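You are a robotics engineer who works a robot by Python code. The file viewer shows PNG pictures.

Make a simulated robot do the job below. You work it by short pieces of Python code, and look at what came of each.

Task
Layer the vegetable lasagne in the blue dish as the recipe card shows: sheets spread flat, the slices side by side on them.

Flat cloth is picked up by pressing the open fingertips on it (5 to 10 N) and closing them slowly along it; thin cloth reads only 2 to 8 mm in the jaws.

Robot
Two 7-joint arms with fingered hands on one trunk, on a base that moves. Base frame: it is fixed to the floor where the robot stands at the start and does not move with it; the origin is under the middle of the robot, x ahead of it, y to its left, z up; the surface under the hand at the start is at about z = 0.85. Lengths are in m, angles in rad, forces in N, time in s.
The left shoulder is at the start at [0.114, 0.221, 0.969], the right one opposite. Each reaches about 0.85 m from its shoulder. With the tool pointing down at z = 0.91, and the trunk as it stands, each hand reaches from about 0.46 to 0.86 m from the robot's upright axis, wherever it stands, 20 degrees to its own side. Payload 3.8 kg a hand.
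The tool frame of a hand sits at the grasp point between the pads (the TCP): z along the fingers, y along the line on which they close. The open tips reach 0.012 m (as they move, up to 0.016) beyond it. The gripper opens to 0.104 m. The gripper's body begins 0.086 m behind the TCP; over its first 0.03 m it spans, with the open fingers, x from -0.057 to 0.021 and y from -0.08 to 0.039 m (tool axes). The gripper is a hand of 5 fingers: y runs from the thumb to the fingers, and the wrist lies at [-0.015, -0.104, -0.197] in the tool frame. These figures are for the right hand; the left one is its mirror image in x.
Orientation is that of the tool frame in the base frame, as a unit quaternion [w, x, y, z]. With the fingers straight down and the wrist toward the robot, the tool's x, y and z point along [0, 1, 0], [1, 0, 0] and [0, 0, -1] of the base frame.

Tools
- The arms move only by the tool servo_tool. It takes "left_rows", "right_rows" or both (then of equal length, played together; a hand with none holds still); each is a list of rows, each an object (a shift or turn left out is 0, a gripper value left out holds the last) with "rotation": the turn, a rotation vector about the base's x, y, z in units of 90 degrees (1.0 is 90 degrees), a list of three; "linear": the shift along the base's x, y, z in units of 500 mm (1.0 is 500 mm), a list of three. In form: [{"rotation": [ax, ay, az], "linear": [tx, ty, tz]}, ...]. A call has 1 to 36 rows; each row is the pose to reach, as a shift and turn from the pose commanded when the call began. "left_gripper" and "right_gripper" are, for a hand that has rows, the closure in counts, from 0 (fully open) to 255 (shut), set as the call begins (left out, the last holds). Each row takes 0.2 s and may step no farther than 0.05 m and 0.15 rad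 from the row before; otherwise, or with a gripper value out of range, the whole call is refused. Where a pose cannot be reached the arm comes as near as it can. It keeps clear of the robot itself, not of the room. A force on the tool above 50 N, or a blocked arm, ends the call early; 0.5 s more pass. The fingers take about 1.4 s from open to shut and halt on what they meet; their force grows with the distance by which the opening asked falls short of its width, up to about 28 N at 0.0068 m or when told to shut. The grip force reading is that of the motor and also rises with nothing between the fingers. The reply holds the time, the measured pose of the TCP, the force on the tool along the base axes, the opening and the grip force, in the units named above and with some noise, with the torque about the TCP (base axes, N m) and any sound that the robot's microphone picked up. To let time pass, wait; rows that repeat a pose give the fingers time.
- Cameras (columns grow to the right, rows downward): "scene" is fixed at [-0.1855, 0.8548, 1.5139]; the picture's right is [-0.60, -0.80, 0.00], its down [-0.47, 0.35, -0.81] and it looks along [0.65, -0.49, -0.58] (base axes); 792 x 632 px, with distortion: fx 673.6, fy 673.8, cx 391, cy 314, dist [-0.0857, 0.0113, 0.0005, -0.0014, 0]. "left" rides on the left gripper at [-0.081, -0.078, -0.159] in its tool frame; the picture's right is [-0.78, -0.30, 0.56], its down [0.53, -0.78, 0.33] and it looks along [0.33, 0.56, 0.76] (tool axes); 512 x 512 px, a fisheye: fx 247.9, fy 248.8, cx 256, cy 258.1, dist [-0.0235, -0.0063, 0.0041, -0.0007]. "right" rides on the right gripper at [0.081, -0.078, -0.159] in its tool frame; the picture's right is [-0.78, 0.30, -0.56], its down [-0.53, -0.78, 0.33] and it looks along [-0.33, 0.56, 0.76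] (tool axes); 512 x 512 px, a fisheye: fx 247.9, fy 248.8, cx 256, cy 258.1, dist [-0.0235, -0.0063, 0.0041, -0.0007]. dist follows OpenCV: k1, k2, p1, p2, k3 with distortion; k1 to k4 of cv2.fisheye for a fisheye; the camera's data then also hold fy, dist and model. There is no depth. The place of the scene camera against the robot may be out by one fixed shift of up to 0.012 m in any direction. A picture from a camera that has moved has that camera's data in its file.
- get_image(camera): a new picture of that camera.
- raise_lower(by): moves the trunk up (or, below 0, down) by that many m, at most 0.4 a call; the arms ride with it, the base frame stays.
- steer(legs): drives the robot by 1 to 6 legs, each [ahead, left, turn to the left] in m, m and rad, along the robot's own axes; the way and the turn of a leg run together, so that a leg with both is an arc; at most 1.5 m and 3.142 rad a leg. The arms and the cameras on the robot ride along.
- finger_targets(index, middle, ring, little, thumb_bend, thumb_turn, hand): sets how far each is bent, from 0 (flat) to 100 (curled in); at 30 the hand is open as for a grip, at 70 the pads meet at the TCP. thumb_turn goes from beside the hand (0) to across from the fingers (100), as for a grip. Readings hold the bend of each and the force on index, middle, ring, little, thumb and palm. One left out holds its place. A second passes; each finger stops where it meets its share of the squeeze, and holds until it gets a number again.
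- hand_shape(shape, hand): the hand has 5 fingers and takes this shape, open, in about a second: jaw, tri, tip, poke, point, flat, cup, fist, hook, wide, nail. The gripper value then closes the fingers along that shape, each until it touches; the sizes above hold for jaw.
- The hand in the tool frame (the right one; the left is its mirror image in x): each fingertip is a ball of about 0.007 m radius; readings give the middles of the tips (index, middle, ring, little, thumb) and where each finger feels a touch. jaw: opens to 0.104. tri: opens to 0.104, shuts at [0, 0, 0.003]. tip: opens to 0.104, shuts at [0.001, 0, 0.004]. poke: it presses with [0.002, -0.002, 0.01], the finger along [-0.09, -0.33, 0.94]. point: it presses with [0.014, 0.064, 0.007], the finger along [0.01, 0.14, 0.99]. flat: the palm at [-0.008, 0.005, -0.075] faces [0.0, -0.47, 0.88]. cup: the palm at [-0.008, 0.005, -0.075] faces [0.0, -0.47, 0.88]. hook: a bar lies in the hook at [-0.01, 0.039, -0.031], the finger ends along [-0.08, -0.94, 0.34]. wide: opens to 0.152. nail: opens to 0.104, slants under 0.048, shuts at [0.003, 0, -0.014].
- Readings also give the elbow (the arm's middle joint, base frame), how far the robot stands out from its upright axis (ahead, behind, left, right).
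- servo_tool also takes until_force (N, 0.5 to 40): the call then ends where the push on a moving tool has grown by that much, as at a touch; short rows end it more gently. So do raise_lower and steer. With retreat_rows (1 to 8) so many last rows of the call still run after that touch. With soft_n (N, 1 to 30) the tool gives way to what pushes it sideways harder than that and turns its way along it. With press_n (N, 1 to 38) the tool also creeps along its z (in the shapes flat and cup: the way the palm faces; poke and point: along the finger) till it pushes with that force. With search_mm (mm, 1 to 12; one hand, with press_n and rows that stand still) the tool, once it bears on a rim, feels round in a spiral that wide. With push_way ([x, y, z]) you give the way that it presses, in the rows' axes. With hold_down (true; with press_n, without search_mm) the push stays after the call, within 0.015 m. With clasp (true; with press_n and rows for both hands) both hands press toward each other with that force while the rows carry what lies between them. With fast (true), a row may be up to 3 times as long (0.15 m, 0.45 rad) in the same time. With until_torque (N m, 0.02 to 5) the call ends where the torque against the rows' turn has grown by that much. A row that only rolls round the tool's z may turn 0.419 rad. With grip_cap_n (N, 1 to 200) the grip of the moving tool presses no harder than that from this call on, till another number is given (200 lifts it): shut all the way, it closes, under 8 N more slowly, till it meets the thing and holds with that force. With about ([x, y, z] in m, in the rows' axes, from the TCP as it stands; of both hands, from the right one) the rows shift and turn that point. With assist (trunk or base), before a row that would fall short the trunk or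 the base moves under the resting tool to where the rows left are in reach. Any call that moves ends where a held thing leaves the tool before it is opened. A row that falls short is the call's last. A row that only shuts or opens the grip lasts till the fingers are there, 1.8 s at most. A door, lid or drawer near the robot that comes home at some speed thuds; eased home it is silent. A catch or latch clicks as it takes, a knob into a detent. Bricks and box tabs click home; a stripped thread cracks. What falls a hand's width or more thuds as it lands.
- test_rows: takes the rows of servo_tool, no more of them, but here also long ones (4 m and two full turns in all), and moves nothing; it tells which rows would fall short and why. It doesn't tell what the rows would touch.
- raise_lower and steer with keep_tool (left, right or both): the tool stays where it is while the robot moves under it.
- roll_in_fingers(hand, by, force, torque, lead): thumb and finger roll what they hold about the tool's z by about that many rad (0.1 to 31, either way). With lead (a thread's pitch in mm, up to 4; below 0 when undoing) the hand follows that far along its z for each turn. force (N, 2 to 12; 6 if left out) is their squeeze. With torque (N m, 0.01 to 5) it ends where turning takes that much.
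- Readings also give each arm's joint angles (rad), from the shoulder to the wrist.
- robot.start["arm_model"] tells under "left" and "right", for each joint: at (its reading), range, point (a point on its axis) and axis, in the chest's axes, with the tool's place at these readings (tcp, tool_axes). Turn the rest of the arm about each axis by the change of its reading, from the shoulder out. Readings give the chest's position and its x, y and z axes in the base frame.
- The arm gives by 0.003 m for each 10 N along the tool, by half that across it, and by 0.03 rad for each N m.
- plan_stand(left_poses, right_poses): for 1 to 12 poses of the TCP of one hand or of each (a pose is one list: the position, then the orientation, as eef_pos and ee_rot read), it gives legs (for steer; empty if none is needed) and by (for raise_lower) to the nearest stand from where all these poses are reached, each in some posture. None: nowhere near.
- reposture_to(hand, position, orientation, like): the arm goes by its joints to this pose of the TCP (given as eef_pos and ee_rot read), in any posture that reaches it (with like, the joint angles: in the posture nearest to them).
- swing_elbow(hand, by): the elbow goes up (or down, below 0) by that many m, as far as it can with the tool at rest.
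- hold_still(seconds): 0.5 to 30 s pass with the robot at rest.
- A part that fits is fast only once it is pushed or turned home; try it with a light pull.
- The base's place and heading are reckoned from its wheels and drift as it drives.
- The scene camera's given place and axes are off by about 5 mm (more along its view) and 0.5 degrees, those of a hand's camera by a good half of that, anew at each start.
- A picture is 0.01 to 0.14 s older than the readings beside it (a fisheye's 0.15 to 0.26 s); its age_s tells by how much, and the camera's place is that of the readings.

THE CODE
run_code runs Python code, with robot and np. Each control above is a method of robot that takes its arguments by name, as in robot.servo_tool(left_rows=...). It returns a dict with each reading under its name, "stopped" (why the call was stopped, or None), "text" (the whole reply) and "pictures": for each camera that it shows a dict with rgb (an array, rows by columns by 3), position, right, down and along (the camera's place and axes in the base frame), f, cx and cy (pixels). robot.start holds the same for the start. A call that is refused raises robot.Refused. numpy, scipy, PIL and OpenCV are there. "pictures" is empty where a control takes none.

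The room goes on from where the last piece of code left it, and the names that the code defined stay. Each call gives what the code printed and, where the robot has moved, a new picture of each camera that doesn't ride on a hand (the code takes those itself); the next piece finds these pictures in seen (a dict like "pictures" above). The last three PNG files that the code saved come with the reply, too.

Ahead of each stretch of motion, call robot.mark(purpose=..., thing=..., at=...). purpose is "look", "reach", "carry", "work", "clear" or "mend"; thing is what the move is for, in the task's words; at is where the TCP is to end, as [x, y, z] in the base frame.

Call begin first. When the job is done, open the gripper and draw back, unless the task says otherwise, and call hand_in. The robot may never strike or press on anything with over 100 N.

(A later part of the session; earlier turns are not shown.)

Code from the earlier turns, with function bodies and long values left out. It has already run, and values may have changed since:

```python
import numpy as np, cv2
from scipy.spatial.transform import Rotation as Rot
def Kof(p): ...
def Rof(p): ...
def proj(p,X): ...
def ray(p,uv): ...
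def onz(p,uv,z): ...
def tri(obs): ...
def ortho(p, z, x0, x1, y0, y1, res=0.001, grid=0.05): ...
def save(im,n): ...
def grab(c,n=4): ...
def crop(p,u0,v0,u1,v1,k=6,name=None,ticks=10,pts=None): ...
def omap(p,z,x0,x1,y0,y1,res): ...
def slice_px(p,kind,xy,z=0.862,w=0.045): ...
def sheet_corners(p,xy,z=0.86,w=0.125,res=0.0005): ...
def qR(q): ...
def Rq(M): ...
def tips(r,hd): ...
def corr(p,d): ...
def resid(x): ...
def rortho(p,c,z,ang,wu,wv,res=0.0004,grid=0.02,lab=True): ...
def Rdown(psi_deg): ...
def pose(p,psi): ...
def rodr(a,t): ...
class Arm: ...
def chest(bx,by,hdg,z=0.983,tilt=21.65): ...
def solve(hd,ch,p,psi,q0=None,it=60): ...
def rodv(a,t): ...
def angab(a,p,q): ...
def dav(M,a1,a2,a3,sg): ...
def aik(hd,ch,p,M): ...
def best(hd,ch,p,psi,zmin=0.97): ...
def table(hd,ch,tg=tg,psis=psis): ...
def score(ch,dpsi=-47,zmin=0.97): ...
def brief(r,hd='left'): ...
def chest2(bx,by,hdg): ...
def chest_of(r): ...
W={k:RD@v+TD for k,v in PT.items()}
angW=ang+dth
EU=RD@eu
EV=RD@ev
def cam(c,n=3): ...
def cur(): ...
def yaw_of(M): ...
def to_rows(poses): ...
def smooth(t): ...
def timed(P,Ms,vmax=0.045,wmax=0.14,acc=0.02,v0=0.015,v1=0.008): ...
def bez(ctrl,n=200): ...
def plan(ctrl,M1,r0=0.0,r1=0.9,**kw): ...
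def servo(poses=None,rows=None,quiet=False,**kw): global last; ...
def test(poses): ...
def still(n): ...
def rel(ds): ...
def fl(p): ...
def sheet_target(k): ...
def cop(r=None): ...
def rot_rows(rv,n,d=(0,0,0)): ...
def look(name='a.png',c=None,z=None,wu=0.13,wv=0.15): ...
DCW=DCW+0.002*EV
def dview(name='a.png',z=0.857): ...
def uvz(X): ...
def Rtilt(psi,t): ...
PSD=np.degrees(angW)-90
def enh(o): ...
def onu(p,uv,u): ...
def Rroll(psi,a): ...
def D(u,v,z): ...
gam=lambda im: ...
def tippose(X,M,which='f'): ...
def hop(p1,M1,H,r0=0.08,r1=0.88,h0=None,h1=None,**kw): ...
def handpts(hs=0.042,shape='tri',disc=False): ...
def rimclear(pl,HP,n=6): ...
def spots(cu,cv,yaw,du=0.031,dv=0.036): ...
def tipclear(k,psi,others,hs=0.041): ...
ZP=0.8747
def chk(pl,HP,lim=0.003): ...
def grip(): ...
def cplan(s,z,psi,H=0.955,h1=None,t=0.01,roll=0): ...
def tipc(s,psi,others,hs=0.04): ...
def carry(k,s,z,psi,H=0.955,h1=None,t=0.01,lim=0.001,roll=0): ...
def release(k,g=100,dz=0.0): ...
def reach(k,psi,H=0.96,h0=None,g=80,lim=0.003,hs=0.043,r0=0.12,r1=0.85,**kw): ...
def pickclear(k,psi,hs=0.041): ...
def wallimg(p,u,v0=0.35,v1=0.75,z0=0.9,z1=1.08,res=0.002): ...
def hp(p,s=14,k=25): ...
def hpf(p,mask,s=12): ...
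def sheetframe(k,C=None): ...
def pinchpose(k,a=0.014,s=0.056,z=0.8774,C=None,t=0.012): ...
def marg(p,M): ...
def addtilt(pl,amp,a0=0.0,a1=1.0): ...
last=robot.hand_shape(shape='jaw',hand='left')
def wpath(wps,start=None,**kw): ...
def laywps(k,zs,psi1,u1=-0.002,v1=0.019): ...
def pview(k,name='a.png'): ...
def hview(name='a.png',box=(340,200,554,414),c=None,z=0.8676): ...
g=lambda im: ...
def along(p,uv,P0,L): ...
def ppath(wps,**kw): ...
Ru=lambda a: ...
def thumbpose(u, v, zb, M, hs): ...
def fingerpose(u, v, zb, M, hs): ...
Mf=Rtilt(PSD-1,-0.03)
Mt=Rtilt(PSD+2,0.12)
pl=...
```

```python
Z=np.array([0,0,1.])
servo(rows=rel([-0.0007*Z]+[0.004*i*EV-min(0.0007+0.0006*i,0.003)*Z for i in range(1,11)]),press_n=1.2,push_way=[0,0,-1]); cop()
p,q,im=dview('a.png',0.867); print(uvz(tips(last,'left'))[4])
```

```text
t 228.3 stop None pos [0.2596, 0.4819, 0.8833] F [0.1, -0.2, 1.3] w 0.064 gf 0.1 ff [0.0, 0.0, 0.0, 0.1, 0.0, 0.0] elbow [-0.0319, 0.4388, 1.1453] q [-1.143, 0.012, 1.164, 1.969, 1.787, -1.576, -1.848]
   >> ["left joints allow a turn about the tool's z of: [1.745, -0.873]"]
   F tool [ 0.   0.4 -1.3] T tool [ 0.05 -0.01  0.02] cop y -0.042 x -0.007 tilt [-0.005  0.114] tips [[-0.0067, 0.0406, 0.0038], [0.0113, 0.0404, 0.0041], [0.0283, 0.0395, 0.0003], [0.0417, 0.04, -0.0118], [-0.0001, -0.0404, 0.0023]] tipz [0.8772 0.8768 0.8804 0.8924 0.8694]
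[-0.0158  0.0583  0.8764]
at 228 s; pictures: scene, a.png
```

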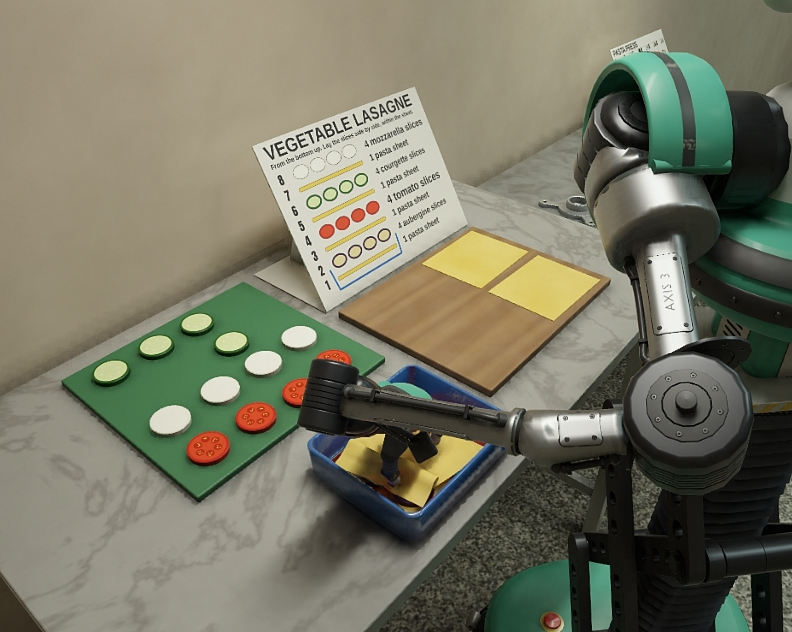

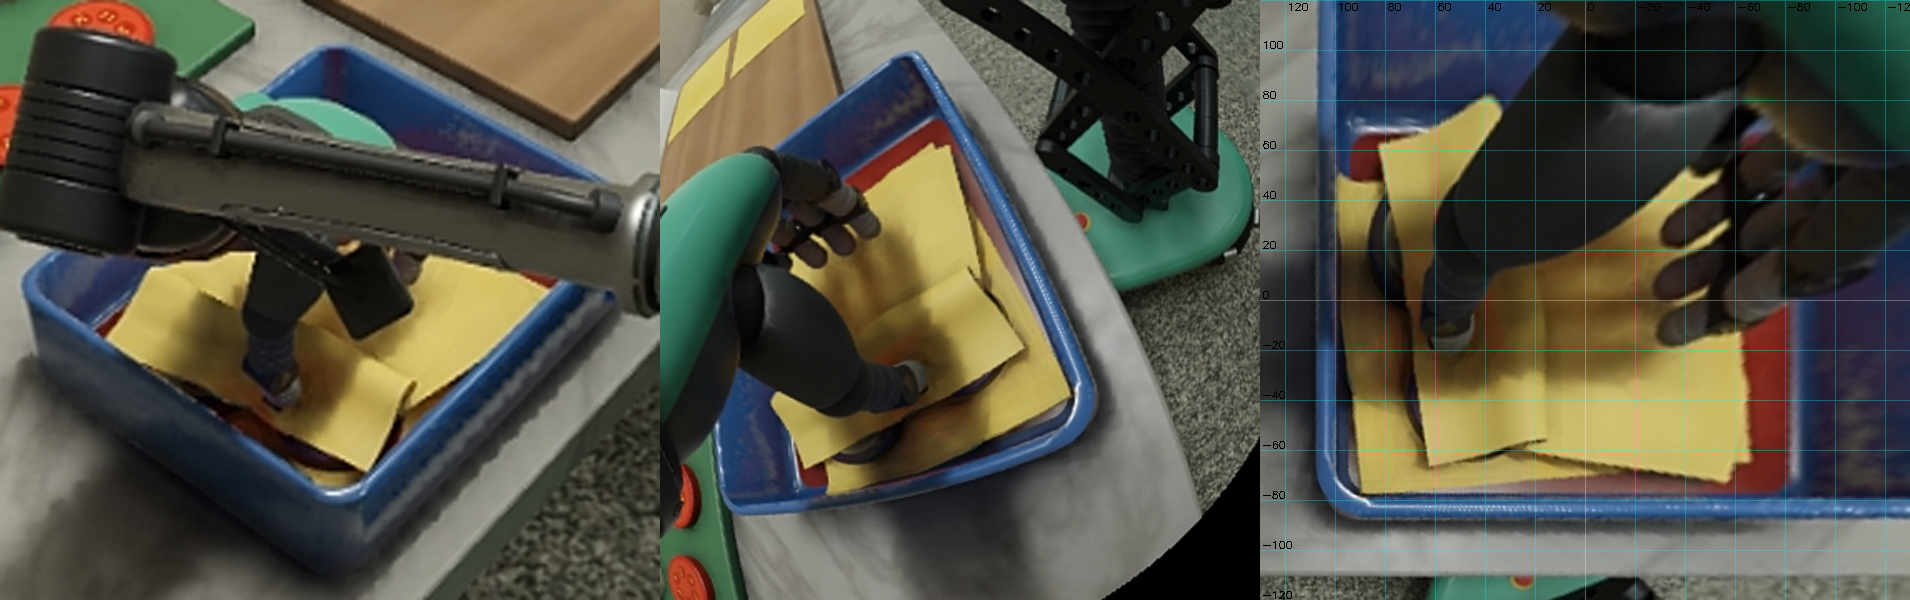

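```python
def load():
    F=np.array(last.get('left_mean force',last['left_wrist_force'])); T=np.array(last['left_wrist_torque']); M=cur()[1]
    tp=np.array(last['left_fingertips']); yf=tp[:2,1].mean(); yt=tp[4,1]; N=F[2]; Ft=M.T@F; Tx=(M.T@T)[0]+0.011*Ft[1]
    Nf=(-Tx-N*yt)/(yf-yt); print('   N %.1f fingers %.1f thumb %.1f  Fv %.1f tilt %.3f'%(N,Nf,N-Nf,F@EV,M[2,1]),uvz(tips(last,'left'))[[0,1,4]].tolist()); return Nf,N-Nf
print([k for k in last if 'mean' in k])
p0,M0=cur(); th=tips(last,'left')[4]
rows=[{'linear':[0,0,0],'rotation':fl(0.097*f*M0[:,0]/(np.pi/2))} for f in (0.4,0.75,0.95,1,1)]
servo(rows=rows,about=fl(th-p0),press_n=4,push_way=[0,0,-1],quiet=True); load()
```

```text
[]
   >> ["left joints allow a turn about the tool's z of: [1.745, -0.698]"]
   N 2.3 fingers 0.9 thumb 1.4  Fv 0.3 tilt 0.020 [[-0.0195, -0.0247, 0.8746], [-0.0015, -0.0239, 0.8743], [-0.0151, 0.0575, 0.8741]]
at 230 s; pictures: scene
```

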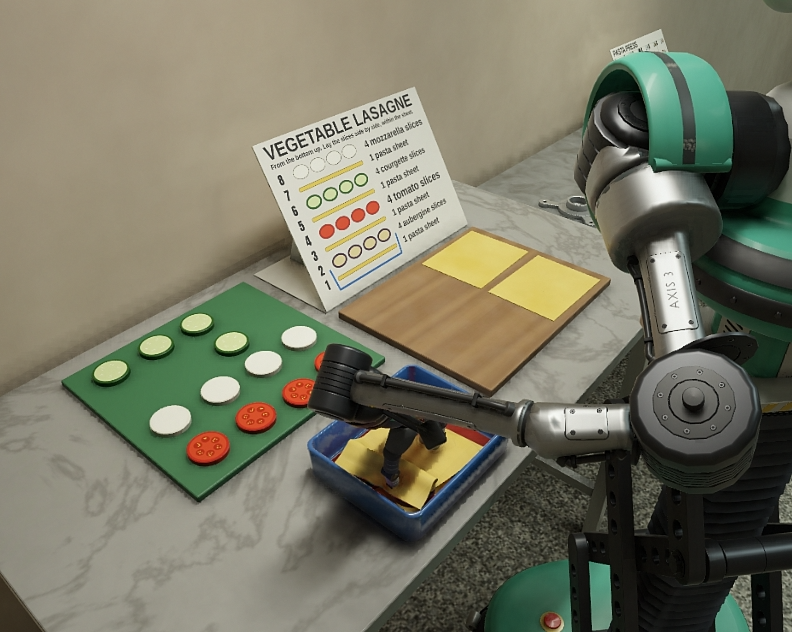

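```python
def spread(gv,d,dt=0.0,n=4,N=5):
    x=cur()[1][:,0]
    rows=[{'linear':fl(np.array(d)*min(1,(i+1)/2)/0.5),'rotation':fl(-dt*x/(np.pi/2))} for i in range(n)]
    servo(rows=rows,press_n=N,push_way=[0,0,-1],left_gripper=gv,grip_cap_n=20,quiet=True); return load()
spread(58,-0.009*EV)
p,q,im=dview('a.png',0.867)
```

```text
>> ["left joints allow a turn about the tool's z of: [1.92, -0.698]"]
   N 4.1 fingers 0.8 thumb 3.2  Fv -0.4 tilt 0.016 [[-0.0183, -0.0392, 0.8751], [-0.002, -0.0391, 0.8764], [-0.0148, 0.0587, 0.8751]]
at 231 s; pictures: scene, a.png
```

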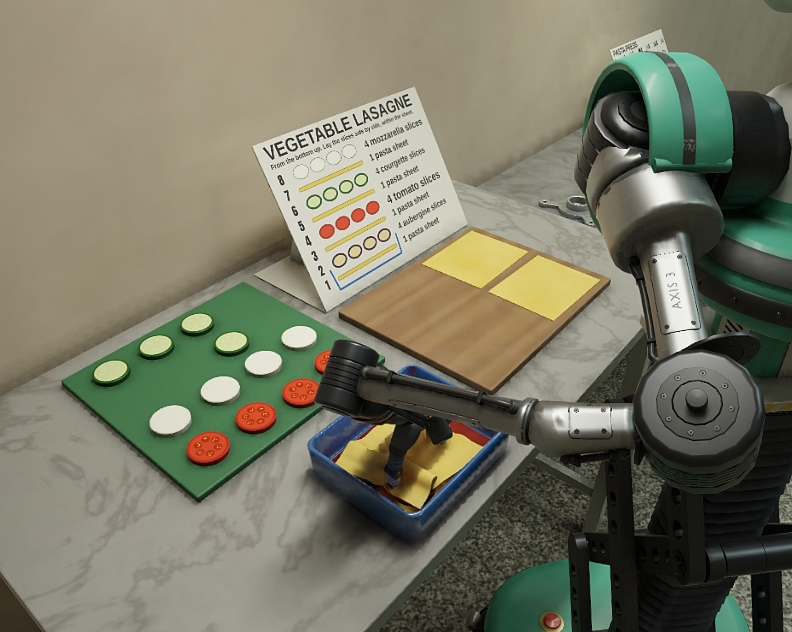

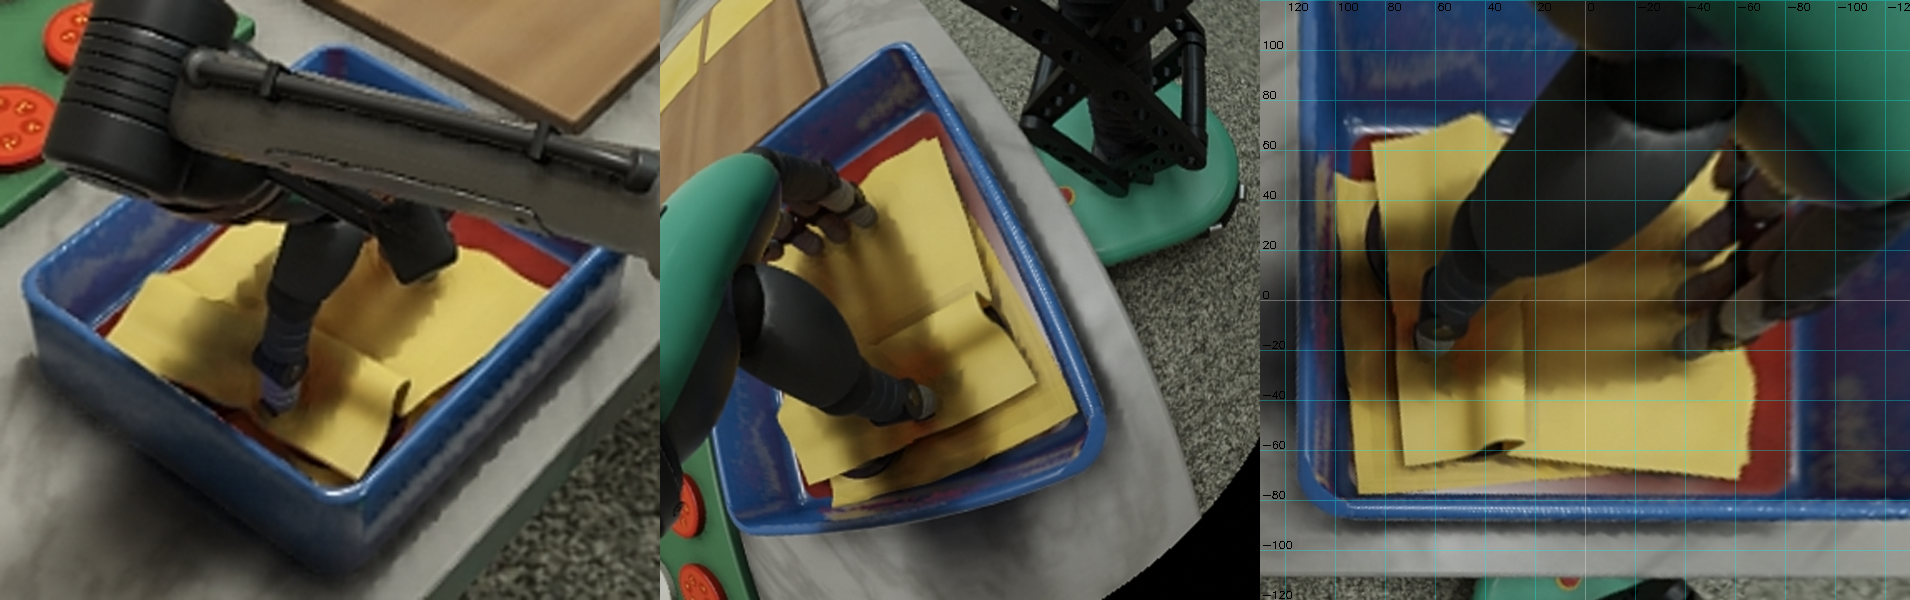

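```python
spread(25,-0.013*EV,dt=-0.003)
p,q,im=dview('a.png',0.867)
```

```text
>> ["left joints allow a turn about the tool's z of: [1.92, -0.698]"]
   N 2.2 fingers 2.1 thumb 0.1  Fv 0.7 tilt 0.016 [[-0.0185, -0.0613, 0.8734], [-0.0015, -0.0597, 0.8727], [-0.0169, 0.0511, 0.873]]
at 234 s; pictures: scene, a.png
```

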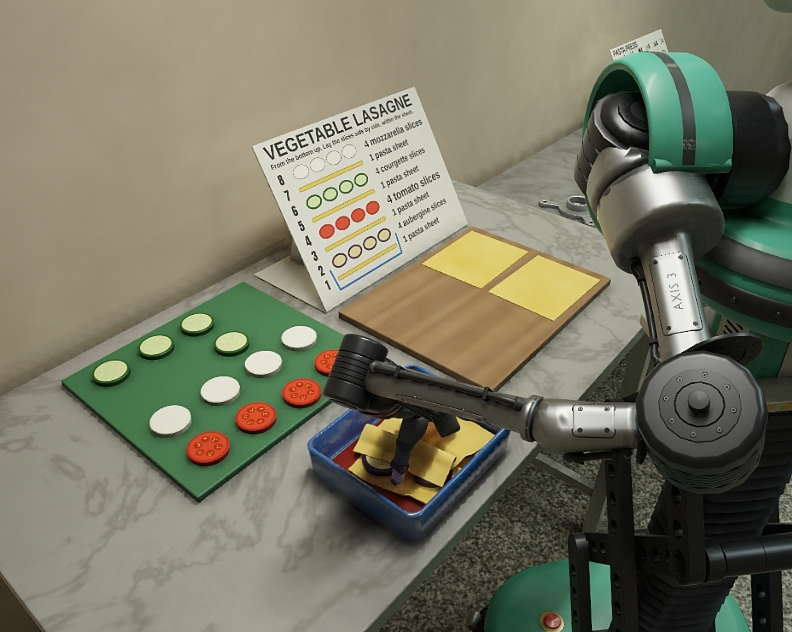

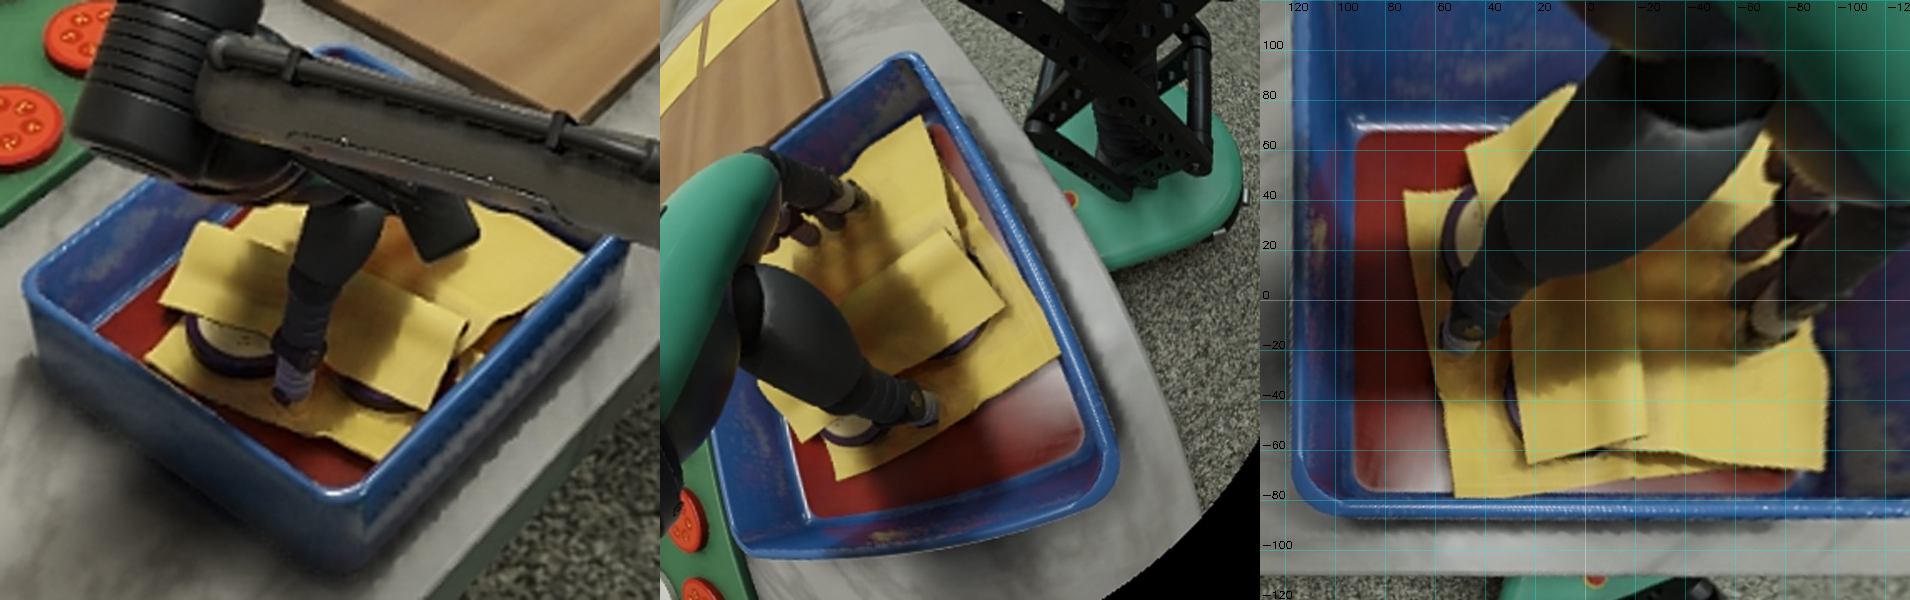

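```python
Mt=Rtilt(PSD+3,0.12)
robot.mark(purpose='mend',thing='pasta sheet',at=fl(thumbpose(0.01,0.065,0.868,Mt,0.041)[0]))
pl=ppath([(cur()[0]+[0,0,0.012],Rtilt(PSD+2,0.02)),thumbpose(-0.002,0.034,0.891,Rtilt(PSD+2,0.06),0.041),thumbpose(0.009,0.022,0.886,Rtilt(PSD+3,0.1),0.041),thumbpose(0.010,0.021,0.874,Mt,0.041)],vmax=0.012,wmax=0.08,acc=0.006,v0=0.006,v1=0.003)
servo(pl[:1],quiet=True) if False else None
servo(pl,left_gripper=95,quiet=True)
servo(rows=still(4),press_n=1.3,push_way=[0,0,-1],quiet=True); load()
p,q,im=dview('a.png',0.867)
```

```text
>> ["left joints allow a turn about the tool's z of: [1.92, -0.698]"]
   >> ["left joints allow a turn about the tool's z of: [1.92, -0.698]"]
   N 0.2 fingers 0.2 thumb -0.0  Fv 0.3 tilt 0.115 [[0.0077, -0.0611, 0.8881], [0.0245, -0.0602, 0.889], [0.0095, 0.0184, 0.8788]]
at 237 s; pictures: scene, a.png
```

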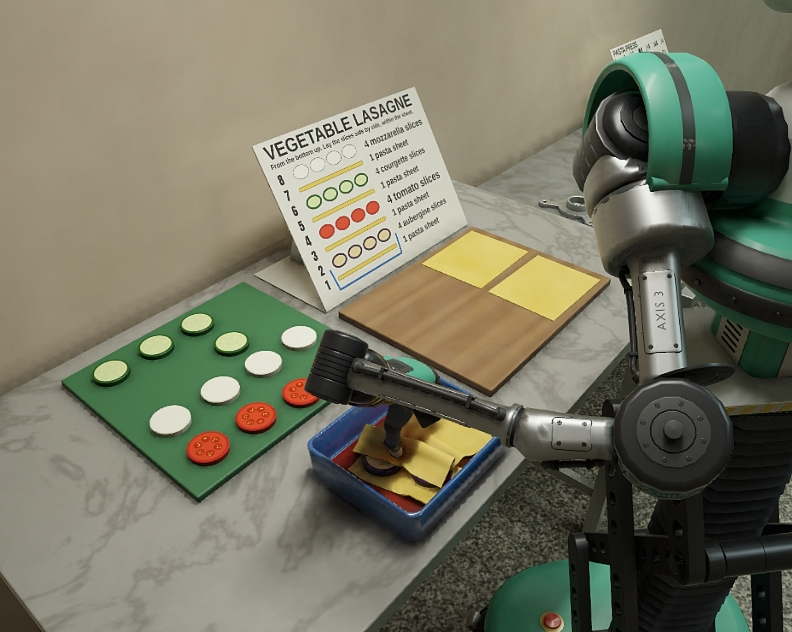

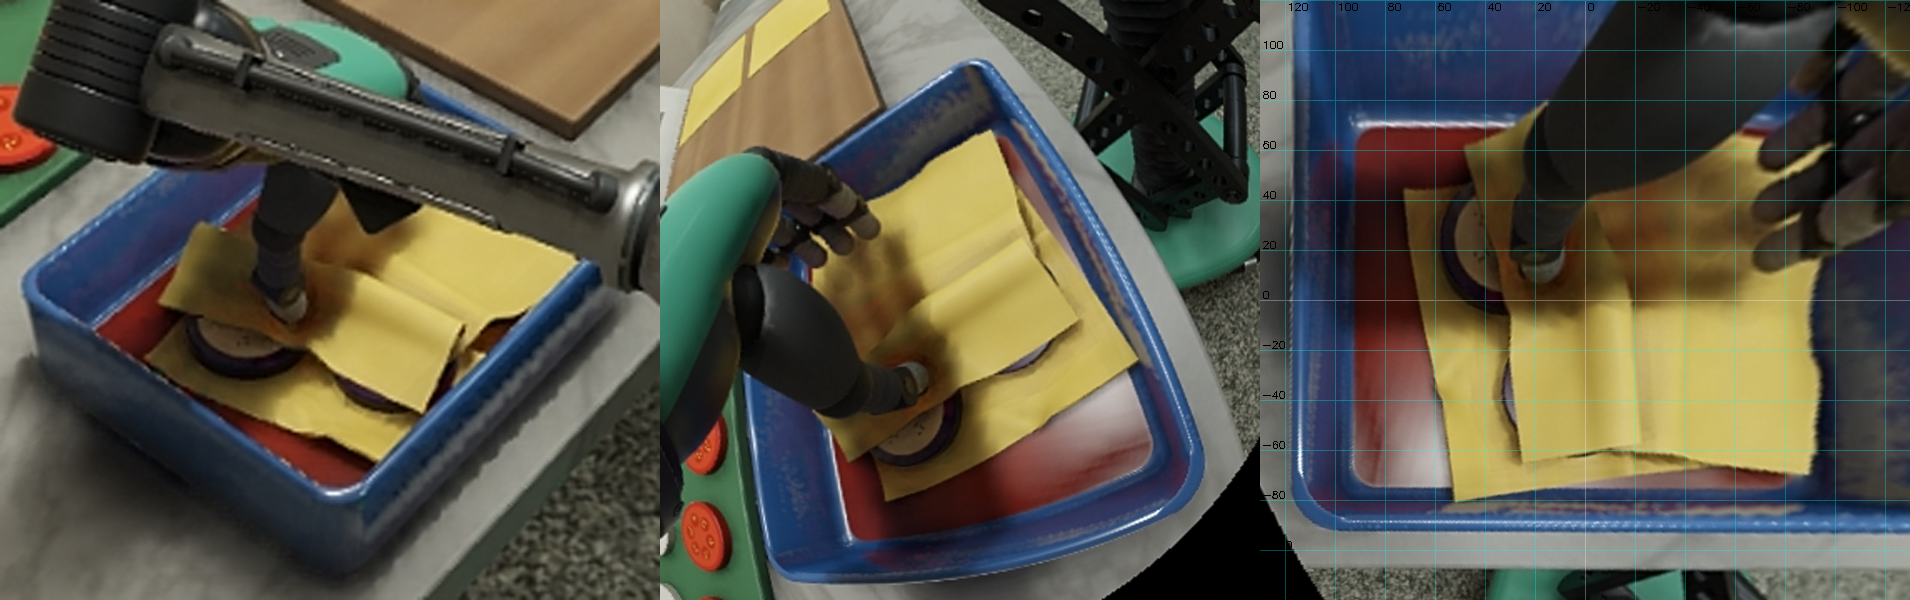

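```python
servo(rows=rel([-0.002*Z,-0.0025*Z]+[0.004*i*EV-0.0028*Z for i in range(1,9)]),press_n=1.3,push_way=[0,0,-1],quiet=True); load()
p,q,im=dview('a.png',0.867)
```

```text
>> ["left joints allow a turn about the tool's z of: [1.745, -0.698]"]
   N 0.5 fingers -0.6 thumb 1.1  Fv -0.6 tilt 0.114 [[0.0078, -0.029, 0.8843], [0.0246, -0.0281, 0.8852], [0.0103, 0.0513, 0.8761]]
at 239 s; pictures: scene, a.png
```

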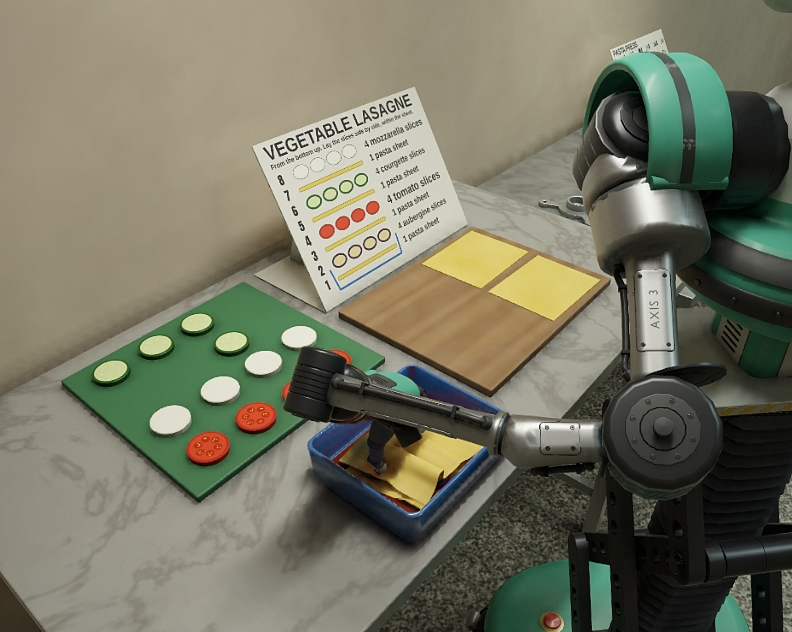

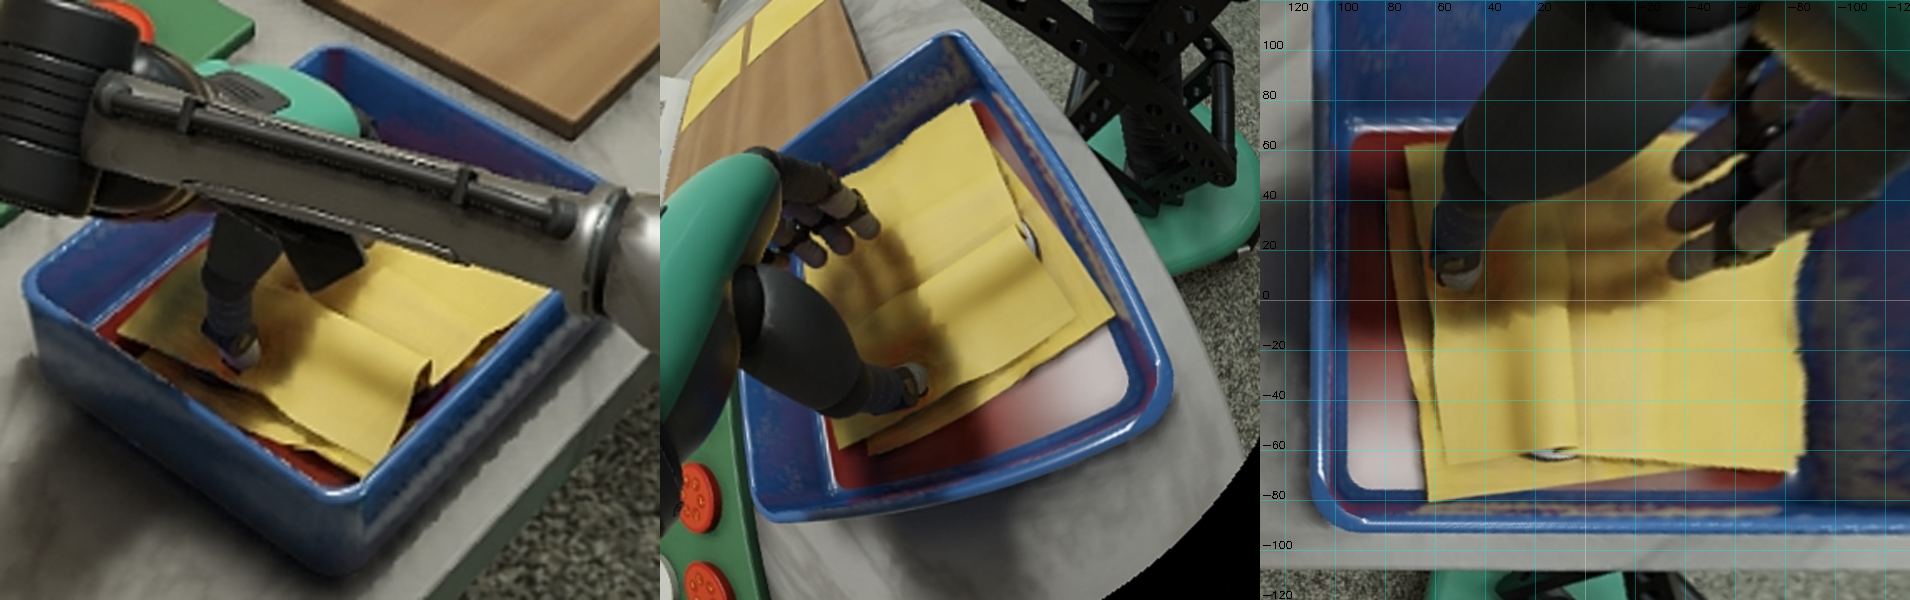

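```python
servo(rows=rel([-0.0006*Z]+[0.004*i*EV+0.0003*i*EU-0.0006*Z for i in range(1,5)]),press_n=2.2,push_way=[0,0,-1],quiet=True); load()
p,q,im=dview('a.png',0.867)
```

```text
>> ["left joints allow a turn about the tool's z of: [1.745, -0.873]"]
   N 2.3 fingers 0.6 thumb 1.7  Fv -1.4 tilt 0.114 [[0.0083, -0.0111, 0.8839], [0.0252, -0.0102, 0.8848], [0.0109, 0.0692, 0.8757]]
at 241 s; pictures: scene, a.png
```

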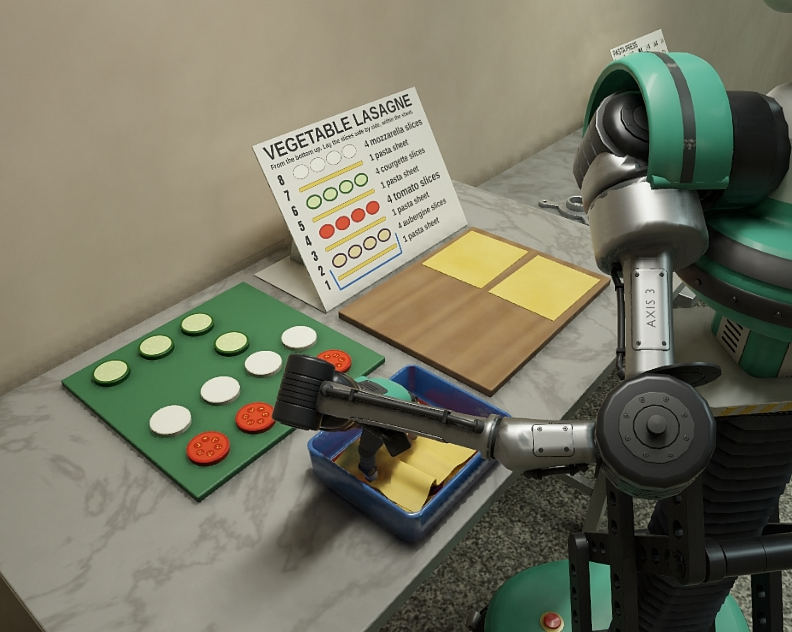

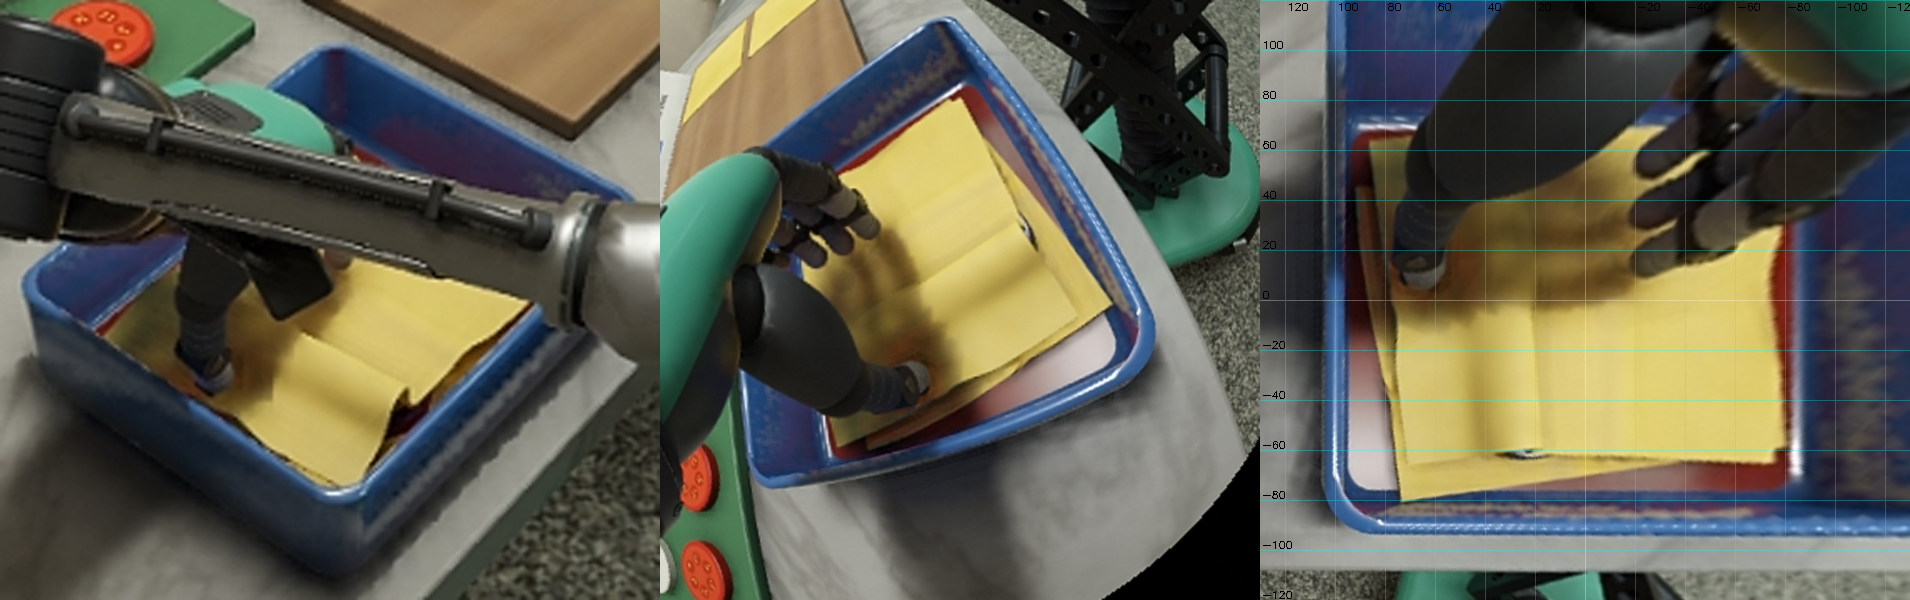

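```python
p0,M0=cur(); th=tips(last,'left')[4]
rv=Rot.from_matrix(Rtilt(PSD-2,0.016)@M0.T).as_rotvec()
rows=[{'linear':[0,0,0],'rotation':fl(f*rv/(np.pi/2))} for f in (0.4,0.75,0.95,1,1,1)]
servo(rows=rows,about=fl(th-p0),press_n=6,push_way=[0,0,-1],quiet=True); nf,nt=load()
print(last['left_bend'])
```

```text
>> ["left joints allow a turn about the tool's z of: [1.745, -0.873]"]
   N 3.8 fingers 0.4 thumb 3.4  Fv -0.5 tilt 0.020 [[0.003, -0.0121, 0.8756], [0.0199, -0.0126, 0.8764], [0.0116, 0.0687, 0.8757]]
[45.0, 45.0, 45.0, 44.0, 47.0, 99.0]
at 243 s; pictures: scene
```

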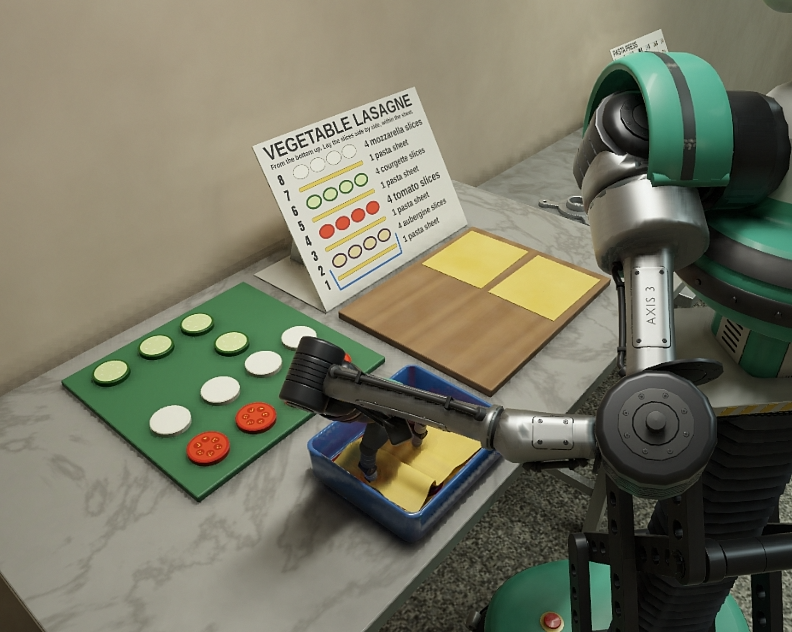

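```python
p0,M0=cur(); th=tips(last,'left')[4]
servo(rows=rot_rows(0.008*M0[:,0],2),about=fl(th-p0),quiet=True); nf,nt=load()
if nf>0.9 and nt>1.5:
    last=robot.finger_targets(index=31,middle=31,ring=31,little=31,hand='left'); load(); print(last['left_bend'])
p,q,im=dview('a.png',0.867)
```

```text
>> ["left joints allow a turn about the tool's z of: [1.745, -0.873]"]
   N 4.7 fingers 2.4 thumb 2.3  Fv -1.1 tilt 0.012 [[0.0039, -0.012, 0.8757], [0.0208, -0.0126, 0.8764], [0.012, 0.068, 0.8756]]
   N 5.9 fingers 1.8 thumb 4.1  Fv 0.3 tilt 0.010 [[0.0019, -0.0201, 0.8734], [0.0191, -0.0278, 0.875], [0.0103, 0.0687, 0.8748]]
[37.0, 33.0, 32.0, 32.0, 45.0, 99.0]
at 245 s; pictures: scene, a.png
```

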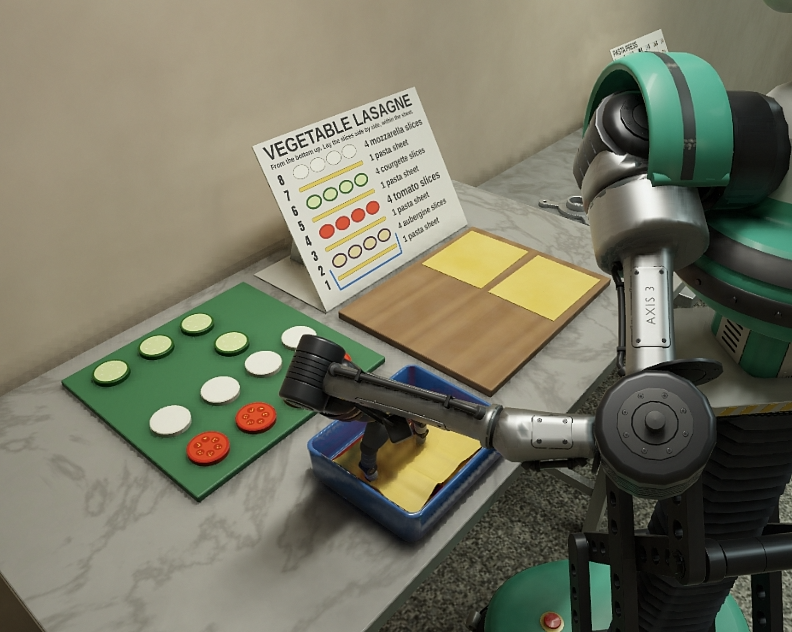

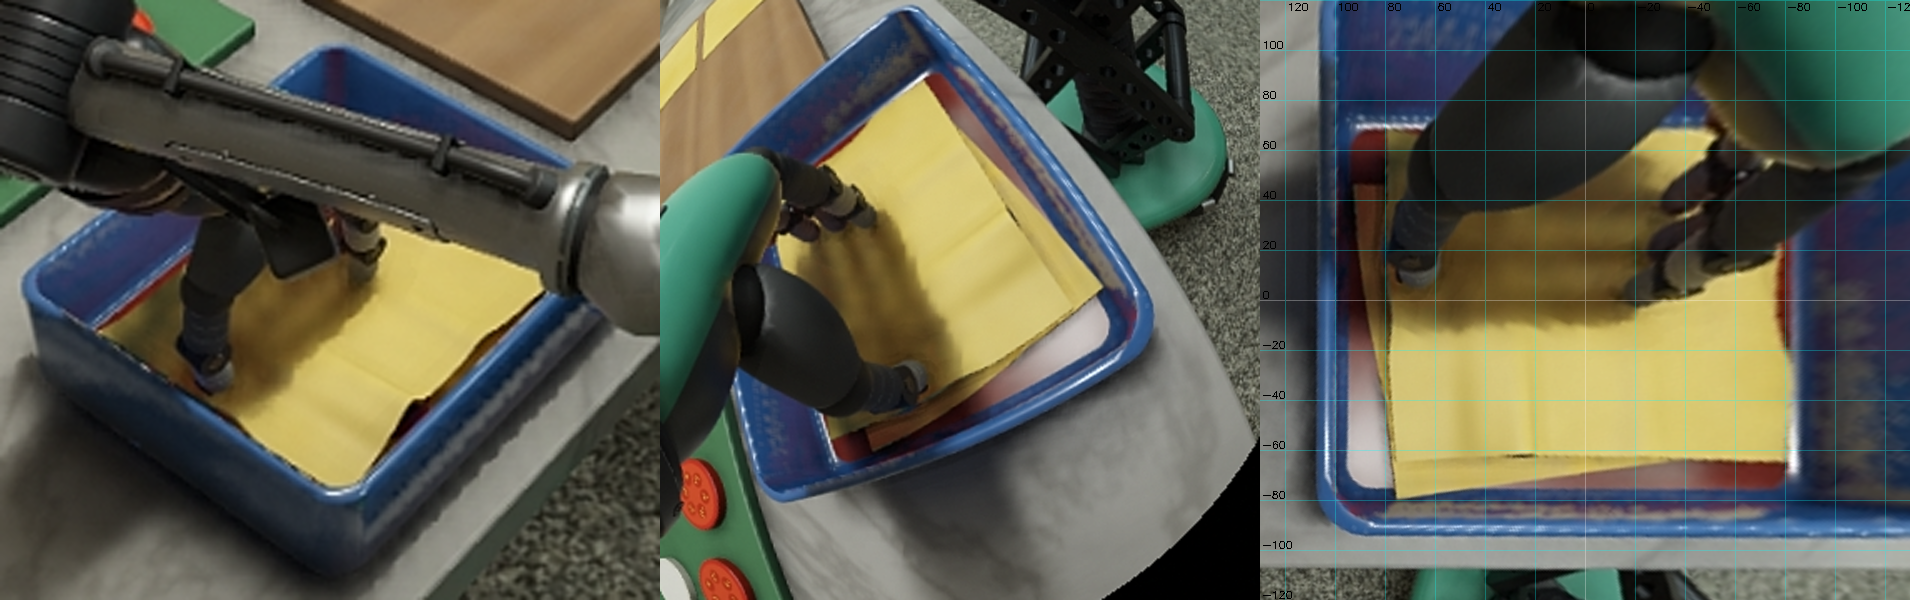

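```python
last=robot.hold_still(seconds=6)
robot.mark(purpose='clear',thing='pasta sheet',at=fl(cur()[0]+[0,0,0.02]))
servo(rows=rel([0.003*Z,0.009*Z,0.018*Z]),quiet=True)
p,q,im=dview('a.png',0.868)
```

```text
>> ["left joints allow a turn about the tool's z of: [1.745, -0.873]", 'stopped in row 3 (left hand): the held thing left the tool; the commanded pose is now the measured one']
at 252 s; pictures: scene, a.png
```

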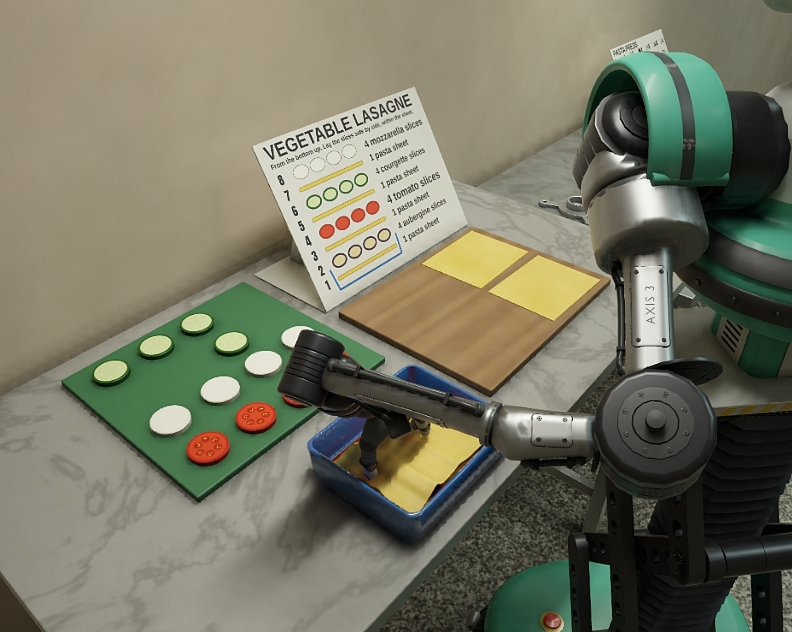

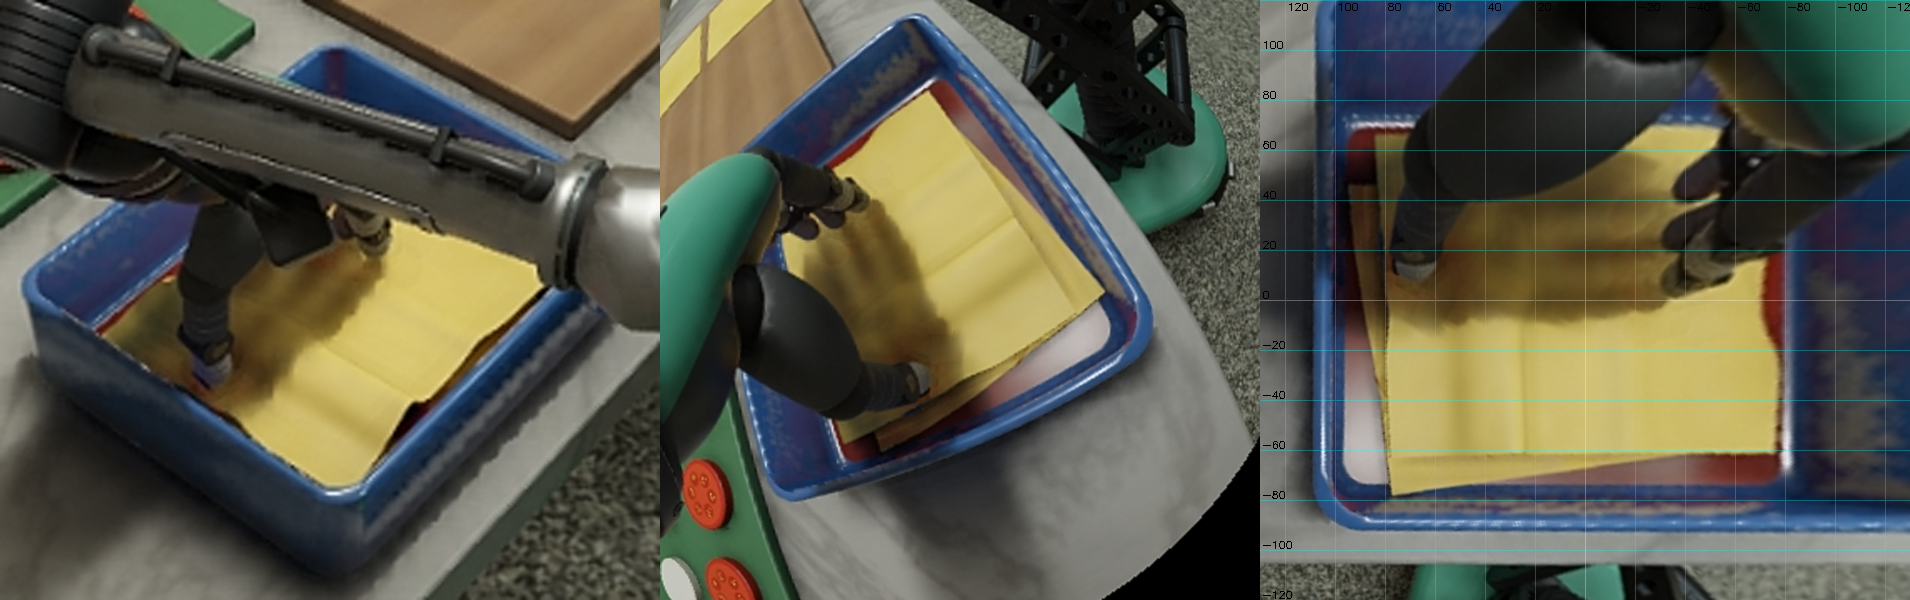

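```python
ch=chest_of(last)
for k in ['T1','T2','T3','T4','M1','M2','M3','M4','C1']: print(k,[(ps,marg(np.r_[W[k][:2],0.875],Rdown(ps)),pickclear(k,ps)) for ps in (-122,-110,-100,-45,-35)])
k='T3'; c=np.r_[W[k][:2],ZP]
pl=hop(np.r_[c[:2],0.897],Rtilt(-36,0.01),0.945,h0=0.95,h1=0.93,v0=0.008,v1=0.005,acc=0.018,r0=0.15,r1=0.85)
chk(pl,handpts(0.058,'jaw')[:-6],0.0)
robot.mark(purpose='reach',thing='tomato slice',at=fl(c))
servo(pl,left_gripper=60)
last=robot.hand_shape(shape='tri',hand='left')
p=look('a.png',c,0.8705,0.1,0.12)
q=cam('scene',4)
save(np.hstack([crop(q,300,350,520,550,4,ticks=0),np.pad(rortho(q,DCW,0.868,angW,0.12,0.13)[:600],((0,200),(0,0),(0,0)))]),'b.png')
for kk in ['T1','T2','T3','T4']:
    r=slice_px(p,'T',W[kk][:2],z=0.8705); print(kk,None if r is None else ((r[1]-W[kk]).round(4),round(r[2],4)))
```

```text
T1 [(-122, 0.77, np.float64(0.0291)), (-110, 0.73, np.float64(0.0208)), (-100, 0.69, np.float64(0.0141)), (-45, 0.59, np.float64(0.0085)), (-35, 0.55, np.float64(0.0143))]
T2 [(-122, 0.73, np.float64(0.0156)), (-110, 0.69, np.float64(0.0082)), (-100, 0.66, np.float64(0.0035)), (-45, 0.55, np.float64(0.0035)), (-35, 0.57, np.float64(0.0073))]
T3 [(-122, 0.63, np.float64(0.008)), (-110, 0.66, np.float64(0.0027)), (-100, 0.71, np.float64(0.0008)), (-45, 0.62, np.float64(0.0103)), (-35, 0.64, np.float64(0.0168))]
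T4 [(-122, 0.31, np.float64(0.0126)), (-110, 0.32, np.float64(0.0063)), (-100, 0.37, np.float64(0.0031)), (-45, 0.76, np.float64(0.0087)), (-35, 0.76, np.float64(0.0146))]
M1 [(-122, 0.58, np.float64(0.0242)), (-110, 0.71, np.float64(0.0179)), (-100, 0.85, np.float64(0.0117)), (-45, 0.67, np.float64(0.0126)), (-35, 0.7, np.float64(0.019))]
M2 [(-122, 0.48, np.float64(0.0176)), (-110, 0.59, np.float64(0.0104)), (-100, 0.7, np.float64(0.0059)), (-45, 0.65, np.float64(0.0065)), (-35, 0.66, np.float64(0.0113))]
M3 [(-122, -1, np.float64(0.0156)), (-110, -1, np.float64(0.0091)), (-100, 0.3, np.float64(0.0056)), (-45, 0.74, np.float64(0.0097)), (-35, 0.69, np.float64(0.0152))]
M4 [(-122, -1, np.float64(0.0157)), (-110, -1, np.float64(0.0119)), (-100, -1, np.float64(0.0087)), (-45, 0.53, np.float64(0.0134)), (-35, 0.75, np.float64(0.0189))]
C1 [(-122, -1, np.float64(0.014)), (-110, -1, np.float64(0.0223)), (-100, -1, np.float64(0.0295)), (-45, 0.86, np.float64(0.0303)), (-35, 0.8, np.float64(0.0233))]
  rows 11 rim 0.023 every row is in reach
t 254.4 stop None pos [0.4577, 0.5986, 0.8966] F [0.3, -0.1, -0.4] w 0.0801 gf 0.0 ff [0.0, 0.0, 0.0, 0.0, 0.0, 0.1] elbow [0.1024, 0.4927, 1.0794] q [-0.754, 0.422, 1.309, 1.576, 1.473, -1.396, -1.175]
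   >> ["left joints allow a turn about the tool's z of: [2.269, -5.061]"]
T1 (array([ 0.0018, -0.0005,  0.    ]), np.float64(0.0551))
T2 (array([ 0.0017, -0.0002, -0.0001]), np.float64(0.0551))
T3 (array([ 0.0007, -0.0007, -0.0002]), np.float64(0.0539))
T4 (array([ 0.0008,  0.0057, -0.0002]), np.float64(0.0493))
at 256 s; pictures: scene, a.png, b.png
```

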